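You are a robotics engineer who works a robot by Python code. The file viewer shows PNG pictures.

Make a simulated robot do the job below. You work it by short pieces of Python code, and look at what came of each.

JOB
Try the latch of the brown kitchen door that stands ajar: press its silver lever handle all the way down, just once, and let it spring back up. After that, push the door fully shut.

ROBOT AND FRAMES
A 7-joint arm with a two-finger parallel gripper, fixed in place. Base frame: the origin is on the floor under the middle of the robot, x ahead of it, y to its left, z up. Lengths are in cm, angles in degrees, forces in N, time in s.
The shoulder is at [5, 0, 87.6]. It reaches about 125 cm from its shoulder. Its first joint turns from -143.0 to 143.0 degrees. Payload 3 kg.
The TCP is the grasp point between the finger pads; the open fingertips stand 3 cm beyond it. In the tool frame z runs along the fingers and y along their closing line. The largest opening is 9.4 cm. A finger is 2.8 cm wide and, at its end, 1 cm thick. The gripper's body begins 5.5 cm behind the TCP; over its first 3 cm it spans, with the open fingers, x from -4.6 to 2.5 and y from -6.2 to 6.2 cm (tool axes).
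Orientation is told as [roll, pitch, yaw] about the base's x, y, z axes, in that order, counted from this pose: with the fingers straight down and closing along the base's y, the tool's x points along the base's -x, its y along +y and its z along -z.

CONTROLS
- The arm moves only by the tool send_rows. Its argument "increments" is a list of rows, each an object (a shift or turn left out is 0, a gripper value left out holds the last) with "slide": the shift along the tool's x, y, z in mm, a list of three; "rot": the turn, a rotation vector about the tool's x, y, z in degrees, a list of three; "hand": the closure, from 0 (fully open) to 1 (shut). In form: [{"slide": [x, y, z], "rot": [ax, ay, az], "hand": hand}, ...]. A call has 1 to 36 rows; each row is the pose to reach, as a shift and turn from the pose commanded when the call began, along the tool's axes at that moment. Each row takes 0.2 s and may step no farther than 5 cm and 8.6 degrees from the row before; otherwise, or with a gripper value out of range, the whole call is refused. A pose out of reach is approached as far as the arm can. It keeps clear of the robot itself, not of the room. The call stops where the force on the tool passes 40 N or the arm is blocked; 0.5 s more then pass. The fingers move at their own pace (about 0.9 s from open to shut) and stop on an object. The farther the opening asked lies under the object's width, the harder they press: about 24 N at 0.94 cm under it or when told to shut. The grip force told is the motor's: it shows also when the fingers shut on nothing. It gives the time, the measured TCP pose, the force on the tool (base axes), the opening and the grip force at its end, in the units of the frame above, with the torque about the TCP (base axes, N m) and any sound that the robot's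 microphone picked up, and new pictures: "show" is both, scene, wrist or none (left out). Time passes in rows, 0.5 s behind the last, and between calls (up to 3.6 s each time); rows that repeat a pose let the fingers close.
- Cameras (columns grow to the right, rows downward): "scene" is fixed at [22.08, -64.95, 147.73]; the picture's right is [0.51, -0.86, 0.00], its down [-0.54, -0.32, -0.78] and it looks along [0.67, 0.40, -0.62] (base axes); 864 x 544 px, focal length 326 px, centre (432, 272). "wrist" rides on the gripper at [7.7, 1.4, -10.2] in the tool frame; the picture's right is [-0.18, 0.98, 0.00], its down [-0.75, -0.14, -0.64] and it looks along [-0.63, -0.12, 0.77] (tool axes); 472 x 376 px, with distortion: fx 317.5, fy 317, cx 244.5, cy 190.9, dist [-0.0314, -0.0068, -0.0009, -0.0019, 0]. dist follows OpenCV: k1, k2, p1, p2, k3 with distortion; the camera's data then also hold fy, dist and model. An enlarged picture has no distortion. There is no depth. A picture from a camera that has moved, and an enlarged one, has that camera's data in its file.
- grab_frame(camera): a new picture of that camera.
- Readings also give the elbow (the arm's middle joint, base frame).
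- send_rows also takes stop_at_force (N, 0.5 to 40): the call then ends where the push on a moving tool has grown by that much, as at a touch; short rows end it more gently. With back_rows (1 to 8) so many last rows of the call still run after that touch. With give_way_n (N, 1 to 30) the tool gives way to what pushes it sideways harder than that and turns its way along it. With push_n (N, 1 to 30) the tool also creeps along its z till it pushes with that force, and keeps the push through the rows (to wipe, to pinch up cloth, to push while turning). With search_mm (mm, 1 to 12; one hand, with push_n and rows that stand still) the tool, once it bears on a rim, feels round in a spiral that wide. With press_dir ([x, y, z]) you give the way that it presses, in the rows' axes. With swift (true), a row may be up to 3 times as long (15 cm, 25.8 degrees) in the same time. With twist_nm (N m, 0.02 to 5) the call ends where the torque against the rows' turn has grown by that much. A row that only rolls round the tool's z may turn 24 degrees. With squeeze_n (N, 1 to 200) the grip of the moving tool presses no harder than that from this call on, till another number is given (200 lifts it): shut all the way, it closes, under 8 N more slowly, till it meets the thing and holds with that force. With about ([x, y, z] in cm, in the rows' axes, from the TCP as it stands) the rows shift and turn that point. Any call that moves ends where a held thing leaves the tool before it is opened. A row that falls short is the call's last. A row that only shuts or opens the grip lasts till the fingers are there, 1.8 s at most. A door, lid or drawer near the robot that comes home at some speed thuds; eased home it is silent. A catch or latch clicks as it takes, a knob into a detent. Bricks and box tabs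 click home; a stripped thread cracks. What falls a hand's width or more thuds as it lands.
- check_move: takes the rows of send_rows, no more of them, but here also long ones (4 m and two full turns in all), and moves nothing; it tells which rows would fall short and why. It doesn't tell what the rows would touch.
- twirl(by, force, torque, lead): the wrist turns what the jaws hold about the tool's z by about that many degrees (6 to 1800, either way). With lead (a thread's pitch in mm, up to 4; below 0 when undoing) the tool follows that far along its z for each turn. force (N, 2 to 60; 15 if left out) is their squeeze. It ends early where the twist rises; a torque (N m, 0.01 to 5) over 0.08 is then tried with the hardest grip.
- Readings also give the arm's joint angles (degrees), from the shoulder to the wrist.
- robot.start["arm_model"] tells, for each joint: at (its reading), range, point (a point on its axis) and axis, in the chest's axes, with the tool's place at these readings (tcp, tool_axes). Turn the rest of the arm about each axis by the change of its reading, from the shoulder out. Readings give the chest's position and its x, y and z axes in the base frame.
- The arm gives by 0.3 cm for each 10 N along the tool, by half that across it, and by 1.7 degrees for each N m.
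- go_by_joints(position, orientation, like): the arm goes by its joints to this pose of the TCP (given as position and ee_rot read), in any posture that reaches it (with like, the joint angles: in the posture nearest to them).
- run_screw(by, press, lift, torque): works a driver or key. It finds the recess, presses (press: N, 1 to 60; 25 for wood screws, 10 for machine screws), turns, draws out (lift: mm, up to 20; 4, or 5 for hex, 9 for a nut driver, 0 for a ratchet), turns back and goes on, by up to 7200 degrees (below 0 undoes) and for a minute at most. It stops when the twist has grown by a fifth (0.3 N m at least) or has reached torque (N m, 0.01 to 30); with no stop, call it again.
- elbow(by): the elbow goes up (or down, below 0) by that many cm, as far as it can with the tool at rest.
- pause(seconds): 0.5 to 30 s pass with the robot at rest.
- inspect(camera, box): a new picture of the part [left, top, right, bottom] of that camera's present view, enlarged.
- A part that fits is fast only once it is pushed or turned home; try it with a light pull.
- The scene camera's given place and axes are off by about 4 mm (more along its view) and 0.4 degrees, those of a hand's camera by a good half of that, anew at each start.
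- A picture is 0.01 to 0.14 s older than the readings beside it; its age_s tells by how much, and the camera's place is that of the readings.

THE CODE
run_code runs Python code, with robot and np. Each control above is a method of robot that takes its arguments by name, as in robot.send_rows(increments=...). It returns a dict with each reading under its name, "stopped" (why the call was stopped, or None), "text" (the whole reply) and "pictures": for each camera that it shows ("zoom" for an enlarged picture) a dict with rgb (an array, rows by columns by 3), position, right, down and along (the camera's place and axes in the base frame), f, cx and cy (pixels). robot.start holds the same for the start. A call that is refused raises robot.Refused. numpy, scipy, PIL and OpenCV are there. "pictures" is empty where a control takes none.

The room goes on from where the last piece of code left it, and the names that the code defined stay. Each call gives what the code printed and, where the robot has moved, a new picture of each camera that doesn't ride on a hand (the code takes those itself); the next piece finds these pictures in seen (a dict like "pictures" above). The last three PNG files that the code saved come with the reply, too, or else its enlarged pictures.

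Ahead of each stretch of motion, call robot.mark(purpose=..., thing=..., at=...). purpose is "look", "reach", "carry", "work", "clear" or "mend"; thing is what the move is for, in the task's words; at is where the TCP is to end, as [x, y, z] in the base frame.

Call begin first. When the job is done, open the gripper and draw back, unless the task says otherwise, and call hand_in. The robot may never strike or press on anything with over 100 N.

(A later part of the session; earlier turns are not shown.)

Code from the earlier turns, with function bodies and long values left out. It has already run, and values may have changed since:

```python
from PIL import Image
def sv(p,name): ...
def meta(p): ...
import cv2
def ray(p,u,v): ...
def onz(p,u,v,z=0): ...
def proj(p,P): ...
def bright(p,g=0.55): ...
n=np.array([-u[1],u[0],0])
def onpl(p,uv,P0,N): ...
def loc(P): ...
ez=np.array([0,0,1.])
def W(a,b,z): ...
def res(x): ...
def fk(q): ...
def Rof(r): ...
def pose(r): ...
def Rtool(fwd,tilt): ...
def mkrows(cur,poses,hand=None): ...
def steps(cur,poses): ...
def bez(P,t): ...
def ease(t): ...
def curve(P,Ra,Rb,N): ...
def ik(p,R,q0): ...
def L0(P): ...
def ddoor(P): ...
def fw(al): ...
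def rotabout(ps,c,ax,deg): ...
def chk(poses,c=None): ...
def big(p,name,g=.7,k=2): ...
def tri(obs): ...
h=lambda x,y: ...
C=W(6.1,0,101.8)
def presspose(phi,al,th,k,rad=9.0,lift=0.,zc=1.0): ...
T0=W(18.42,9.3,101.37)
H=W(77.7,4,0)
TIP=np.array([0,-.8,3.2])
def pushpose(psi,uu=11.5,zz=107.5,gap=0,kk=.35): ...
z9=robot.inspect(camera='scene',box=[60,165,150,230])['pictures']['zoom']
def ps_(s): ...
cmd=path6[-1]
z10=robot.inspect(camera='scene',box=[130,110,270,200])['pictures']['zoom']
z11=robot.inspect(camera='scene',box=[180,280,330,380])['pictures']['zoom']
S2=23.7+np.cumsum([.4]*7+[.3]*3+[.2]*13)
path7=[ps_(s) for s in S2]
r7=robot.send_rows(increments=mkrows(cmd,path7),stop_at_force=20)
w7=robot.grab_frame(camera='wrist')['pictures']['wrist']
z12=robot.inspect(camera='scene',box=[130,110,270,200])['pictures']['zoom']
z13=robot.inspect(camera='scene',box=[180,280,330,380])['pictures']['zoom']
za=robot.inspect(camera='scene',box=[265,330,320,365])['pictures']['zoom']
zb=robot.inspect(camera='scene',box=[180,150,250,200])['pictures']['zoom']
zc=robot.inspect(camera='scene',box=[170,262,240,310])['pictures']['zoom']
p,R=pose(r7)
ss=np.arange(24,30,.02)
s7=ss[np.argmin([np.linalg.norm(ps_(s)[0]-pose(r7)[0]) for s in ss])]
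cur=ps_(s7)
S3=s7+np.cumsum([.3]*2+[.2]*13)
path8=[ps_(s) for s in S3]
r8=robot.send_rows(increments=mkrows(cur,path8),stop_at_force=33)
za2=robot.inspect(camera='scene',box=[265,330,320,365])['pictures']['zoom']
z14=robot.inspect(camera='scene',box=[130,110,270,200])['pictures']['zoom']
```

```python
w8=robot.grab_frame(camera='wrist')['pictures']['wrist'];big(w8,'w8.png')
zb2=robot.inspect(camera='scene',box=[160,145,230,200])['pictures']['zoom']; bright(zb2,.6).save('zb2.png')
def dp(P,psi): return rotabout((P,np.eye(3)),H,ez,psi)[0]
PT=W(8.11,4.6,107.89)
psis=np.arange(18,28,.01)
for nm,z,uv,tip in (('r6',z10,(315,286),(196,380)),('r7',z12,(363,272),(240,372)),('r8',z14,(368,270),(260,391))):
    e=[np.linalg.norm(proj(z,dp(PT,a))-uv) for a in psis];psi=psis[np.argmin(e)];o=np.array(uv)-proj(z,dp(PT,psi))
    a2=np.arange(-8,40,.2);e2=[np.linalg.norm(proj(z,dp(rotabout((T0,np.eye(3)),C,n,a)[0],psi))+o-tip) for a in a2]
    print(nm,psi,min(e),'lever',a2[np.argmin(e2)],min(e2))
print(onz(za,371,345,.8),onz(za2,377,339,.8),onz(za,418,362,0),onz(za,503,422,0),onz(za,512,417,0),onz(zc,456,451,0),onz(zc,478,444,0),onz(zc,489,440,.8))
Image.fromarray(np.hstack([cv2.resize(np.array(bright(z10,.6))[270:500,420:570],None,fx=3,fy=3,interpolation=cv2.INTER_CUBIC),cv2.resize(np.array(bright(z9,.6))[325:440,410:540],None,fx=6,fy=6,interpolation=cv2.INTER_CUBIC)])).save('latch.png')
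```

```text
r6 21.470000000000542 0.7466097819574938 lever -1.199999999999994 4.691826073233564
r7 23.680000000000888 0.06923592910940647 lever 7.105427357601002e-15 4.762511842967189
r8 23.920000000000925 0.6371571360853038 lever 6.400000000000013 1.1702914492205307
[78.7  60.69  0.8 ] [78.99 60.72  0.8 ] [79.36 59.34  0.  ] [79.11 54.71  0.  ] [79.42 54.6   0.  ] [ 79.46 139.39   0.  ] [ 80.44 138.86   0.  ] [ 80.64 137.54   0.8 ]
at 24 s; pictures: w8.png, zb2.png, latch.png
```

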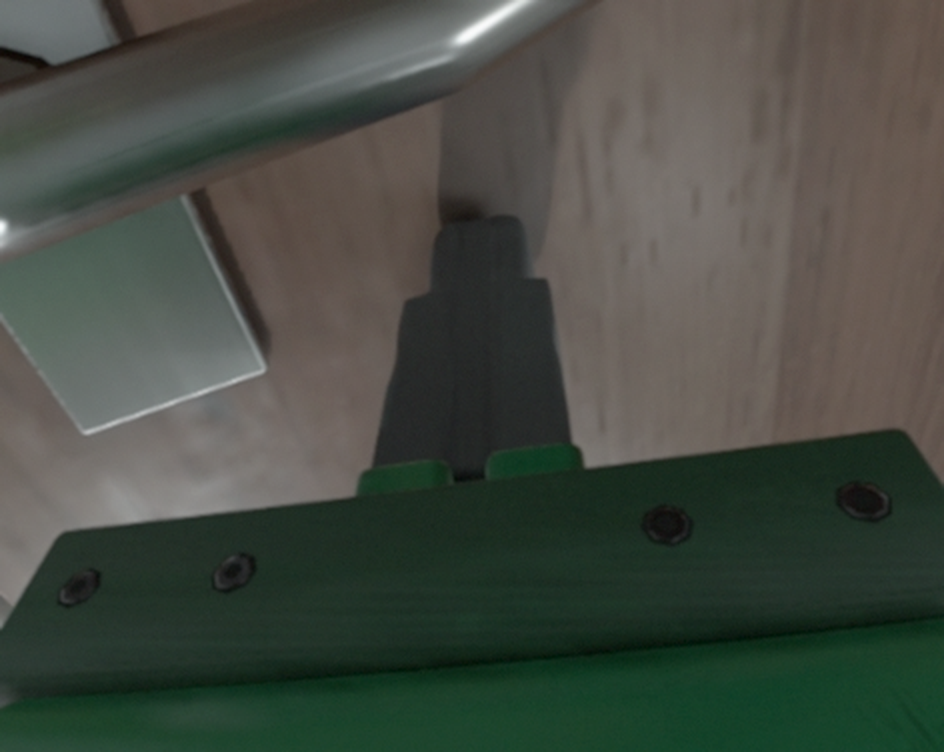

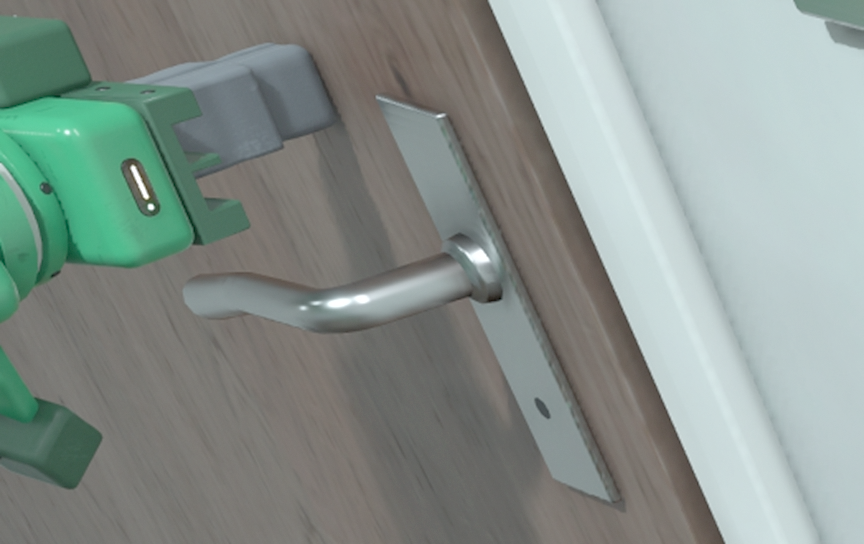

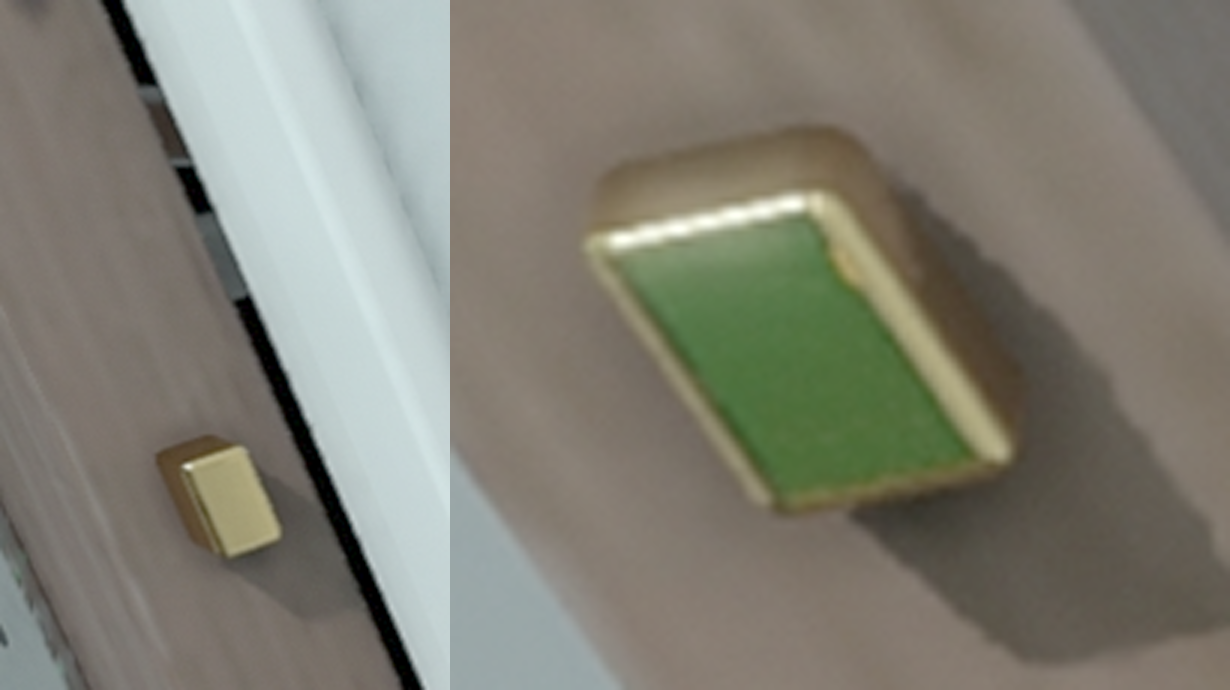

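```python
cur=pose(r8)
dirp=ps_(28)[0]-ps_(27)[0];dirp/=np.linalg.norm(dirp)
path9=[(cur[0]+d*dirp,cur[1]) for d in (.6,1.2,1.8,2.4,2.7)]
r9=robot.send_rows(increments=mkrows(cur,path9));print(r9['text'])
za3=robot.inspect(camera='scene',box=[265,330,320,365])['pictures']['zoom']; bright(za3,.5).save('za3.png')
z15=robot.inspect(camera='scene',box=[130,110,270,200])['pictures']['zoom']; bright(z15,.7).save('z15.png')
```

```text
clock: 25.1
position: [76.92, 73.63, 107.53]
ee_rot: [1.7, -86.4, 18.1]
ft_force: [-4.0, -1.8, 0.8]
torque: [0.0, -0.04, -0.02]
opening: 0.0
grasp_force: 0.7
joint angles: [-24.0, 26.0, -21.2, 4.4, -85.3, 15.0, 98.7]
elbow: [40.26, 42.88, 112.83]
joints allow a turn about the tool's z of: [120.0, -290.0]
chest position: [0.05, 0.02, 96.15]
chest axes: [[1.0, 0.0004, -0.0001], [-0.0004, 1.0, -0.0001], [0.0001, 0.0001, 1.0]]
heard: click, thud
stops so far: 1, the hardest at 53 N
stopped in row 5: the force on the tool passed its limit at 53 N (the readings are from after the stop); the commanded pose is now the measured one
at 25 s; hardest force stop 53 N; pictures: scene, za3.png, z15.png
```

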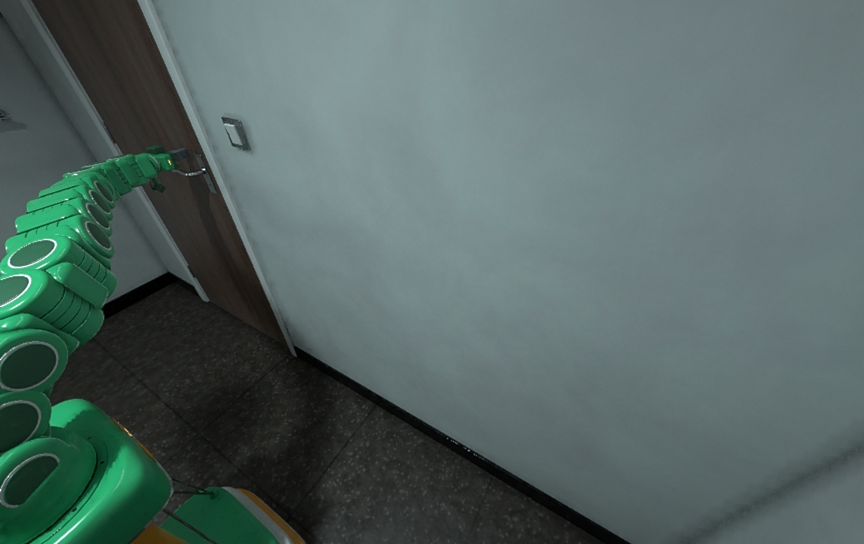

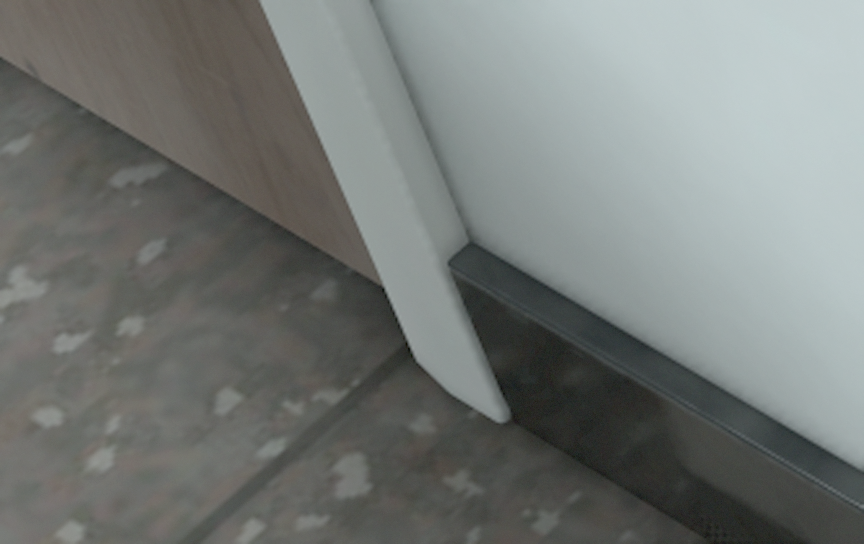

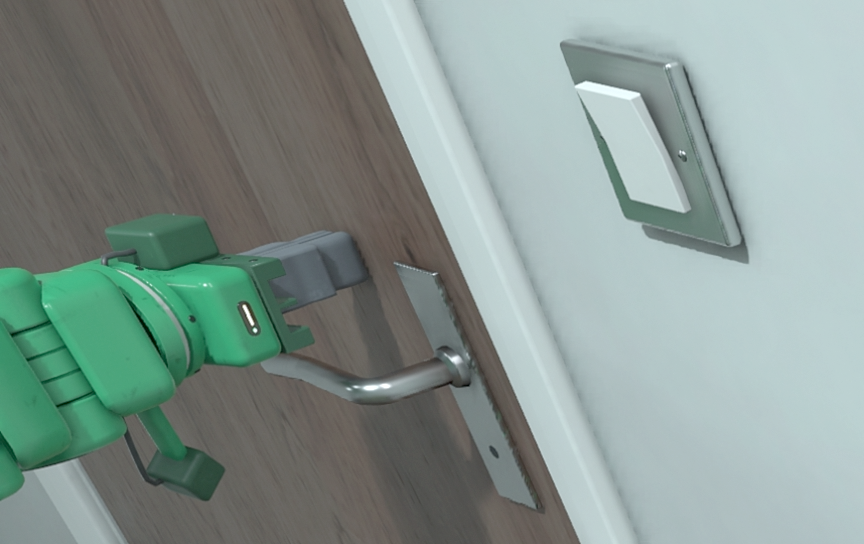

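```python
cur=pose(r9)
back=cur[0]-16*cur[1][:,2]+1.5*ez
path10=curve([cur[0],back],cur[1],cur[1],9)
rows=mkrows(cur,path10,hand=[1,1,.9,.7,.5,.3,.1,0,0])
t=robot.check_move(increments=rows)['text'];print(t);assert t.startswith('every')
robot.mark(purpose='clear',thing='brown kitchen door',at=back.round(1).tolist())
r10=robot.send_rows(increments=rows);print(r10['text'])
z16=robot.inspect(camera='scene',box=[130,110,270,200])['pictures']['zoom']; bright(z16,.7).save('z16.png')
z17=robot.inspect(camera='scene',box=[180,280,330,380])['pictures']['zoom']; bright(z17,.55).save('z17.png')
w10=robot.grab_frame(camera='wrist')['pictures']['wrist'];big(w10,'w10.png')
print(onz(za3,384,287,.8),onz(za3,0,56,.8))
e=[np.linalg.norm(proj(z15,dp(PT,a))-(394,263)) for a in psis];psi=psis[np.argmin(e)];print(psi,proj(z16,dp(T0,psi)))
```

```text
every row is in reach
clock: 27.3
position: [61.99, 68.3, 110.24]
ee_rot: [0.8, -86.4, 18.9]
ft_force: [-0.1, -1.0, -0.3]
torque: [-0.01, 0.01, 0.01]
opening: 9.39
grasp_force: 0.0
joint angles: [-28.1, 14.8, -30.1, 16.1, -77.0, 13.5, 131.7]
elbow: [23.16, 42.23, 123.35]
joints allow a turn about the tool's z of: [50.0, -310.0]
chest position: [0.04, 0.02, 96.15]
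chest axes: [[1.0, 0.0004, -0.0001], [-0.0004, 1.0, -0.0001], [0.0001, 0.0001, 1.0]]
stops so far: 1, the hardest at 53 N
[80.69 62.35  0.8 ] [80.69 83.39  0.8 ]
25.16000000000112 [271.79 362.5 ]
at 27 s; pictures: scene, z16.png, z17.png, w10.png
```

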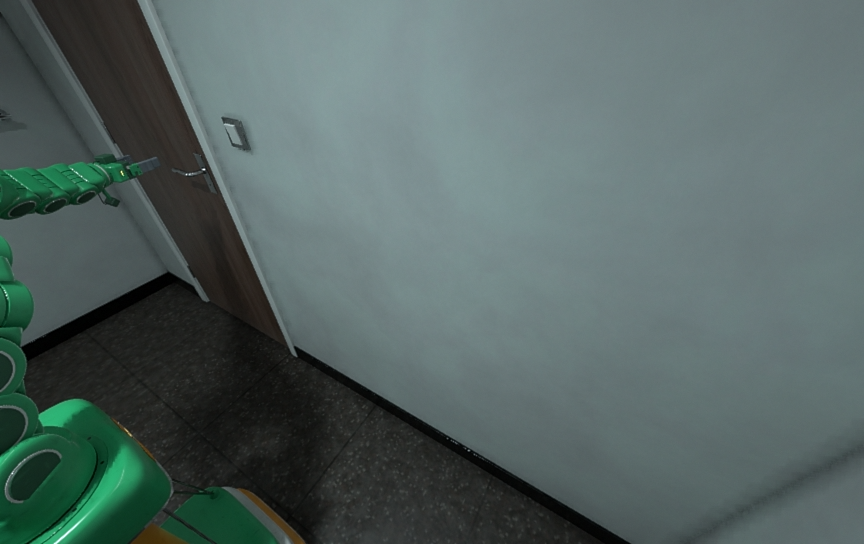

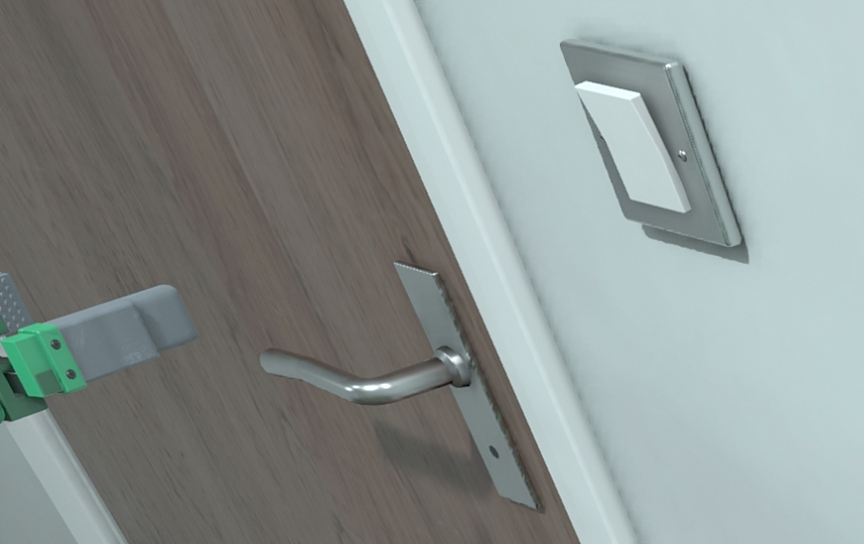

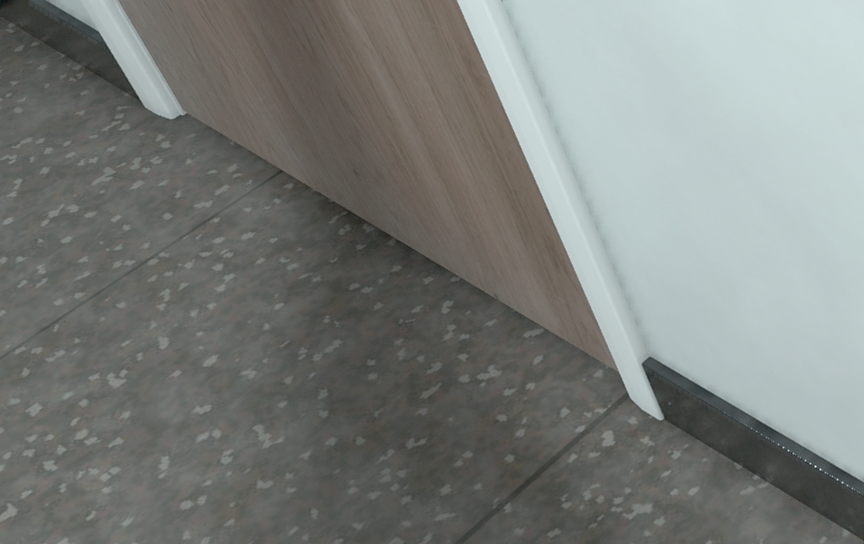

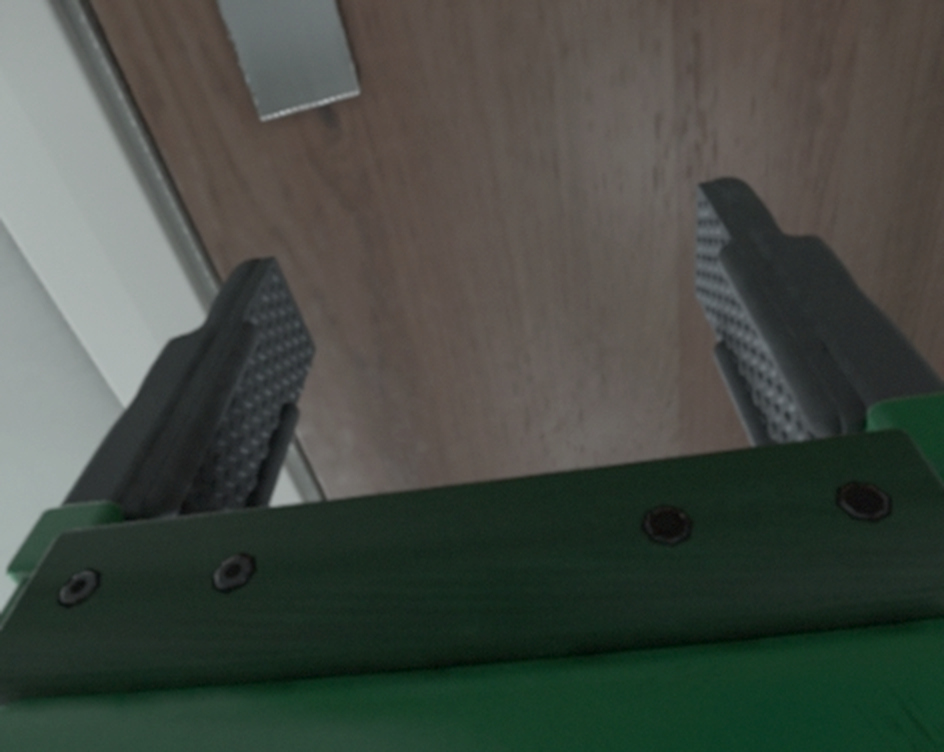

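Request:
hand_in()

```text
Handed in.
```

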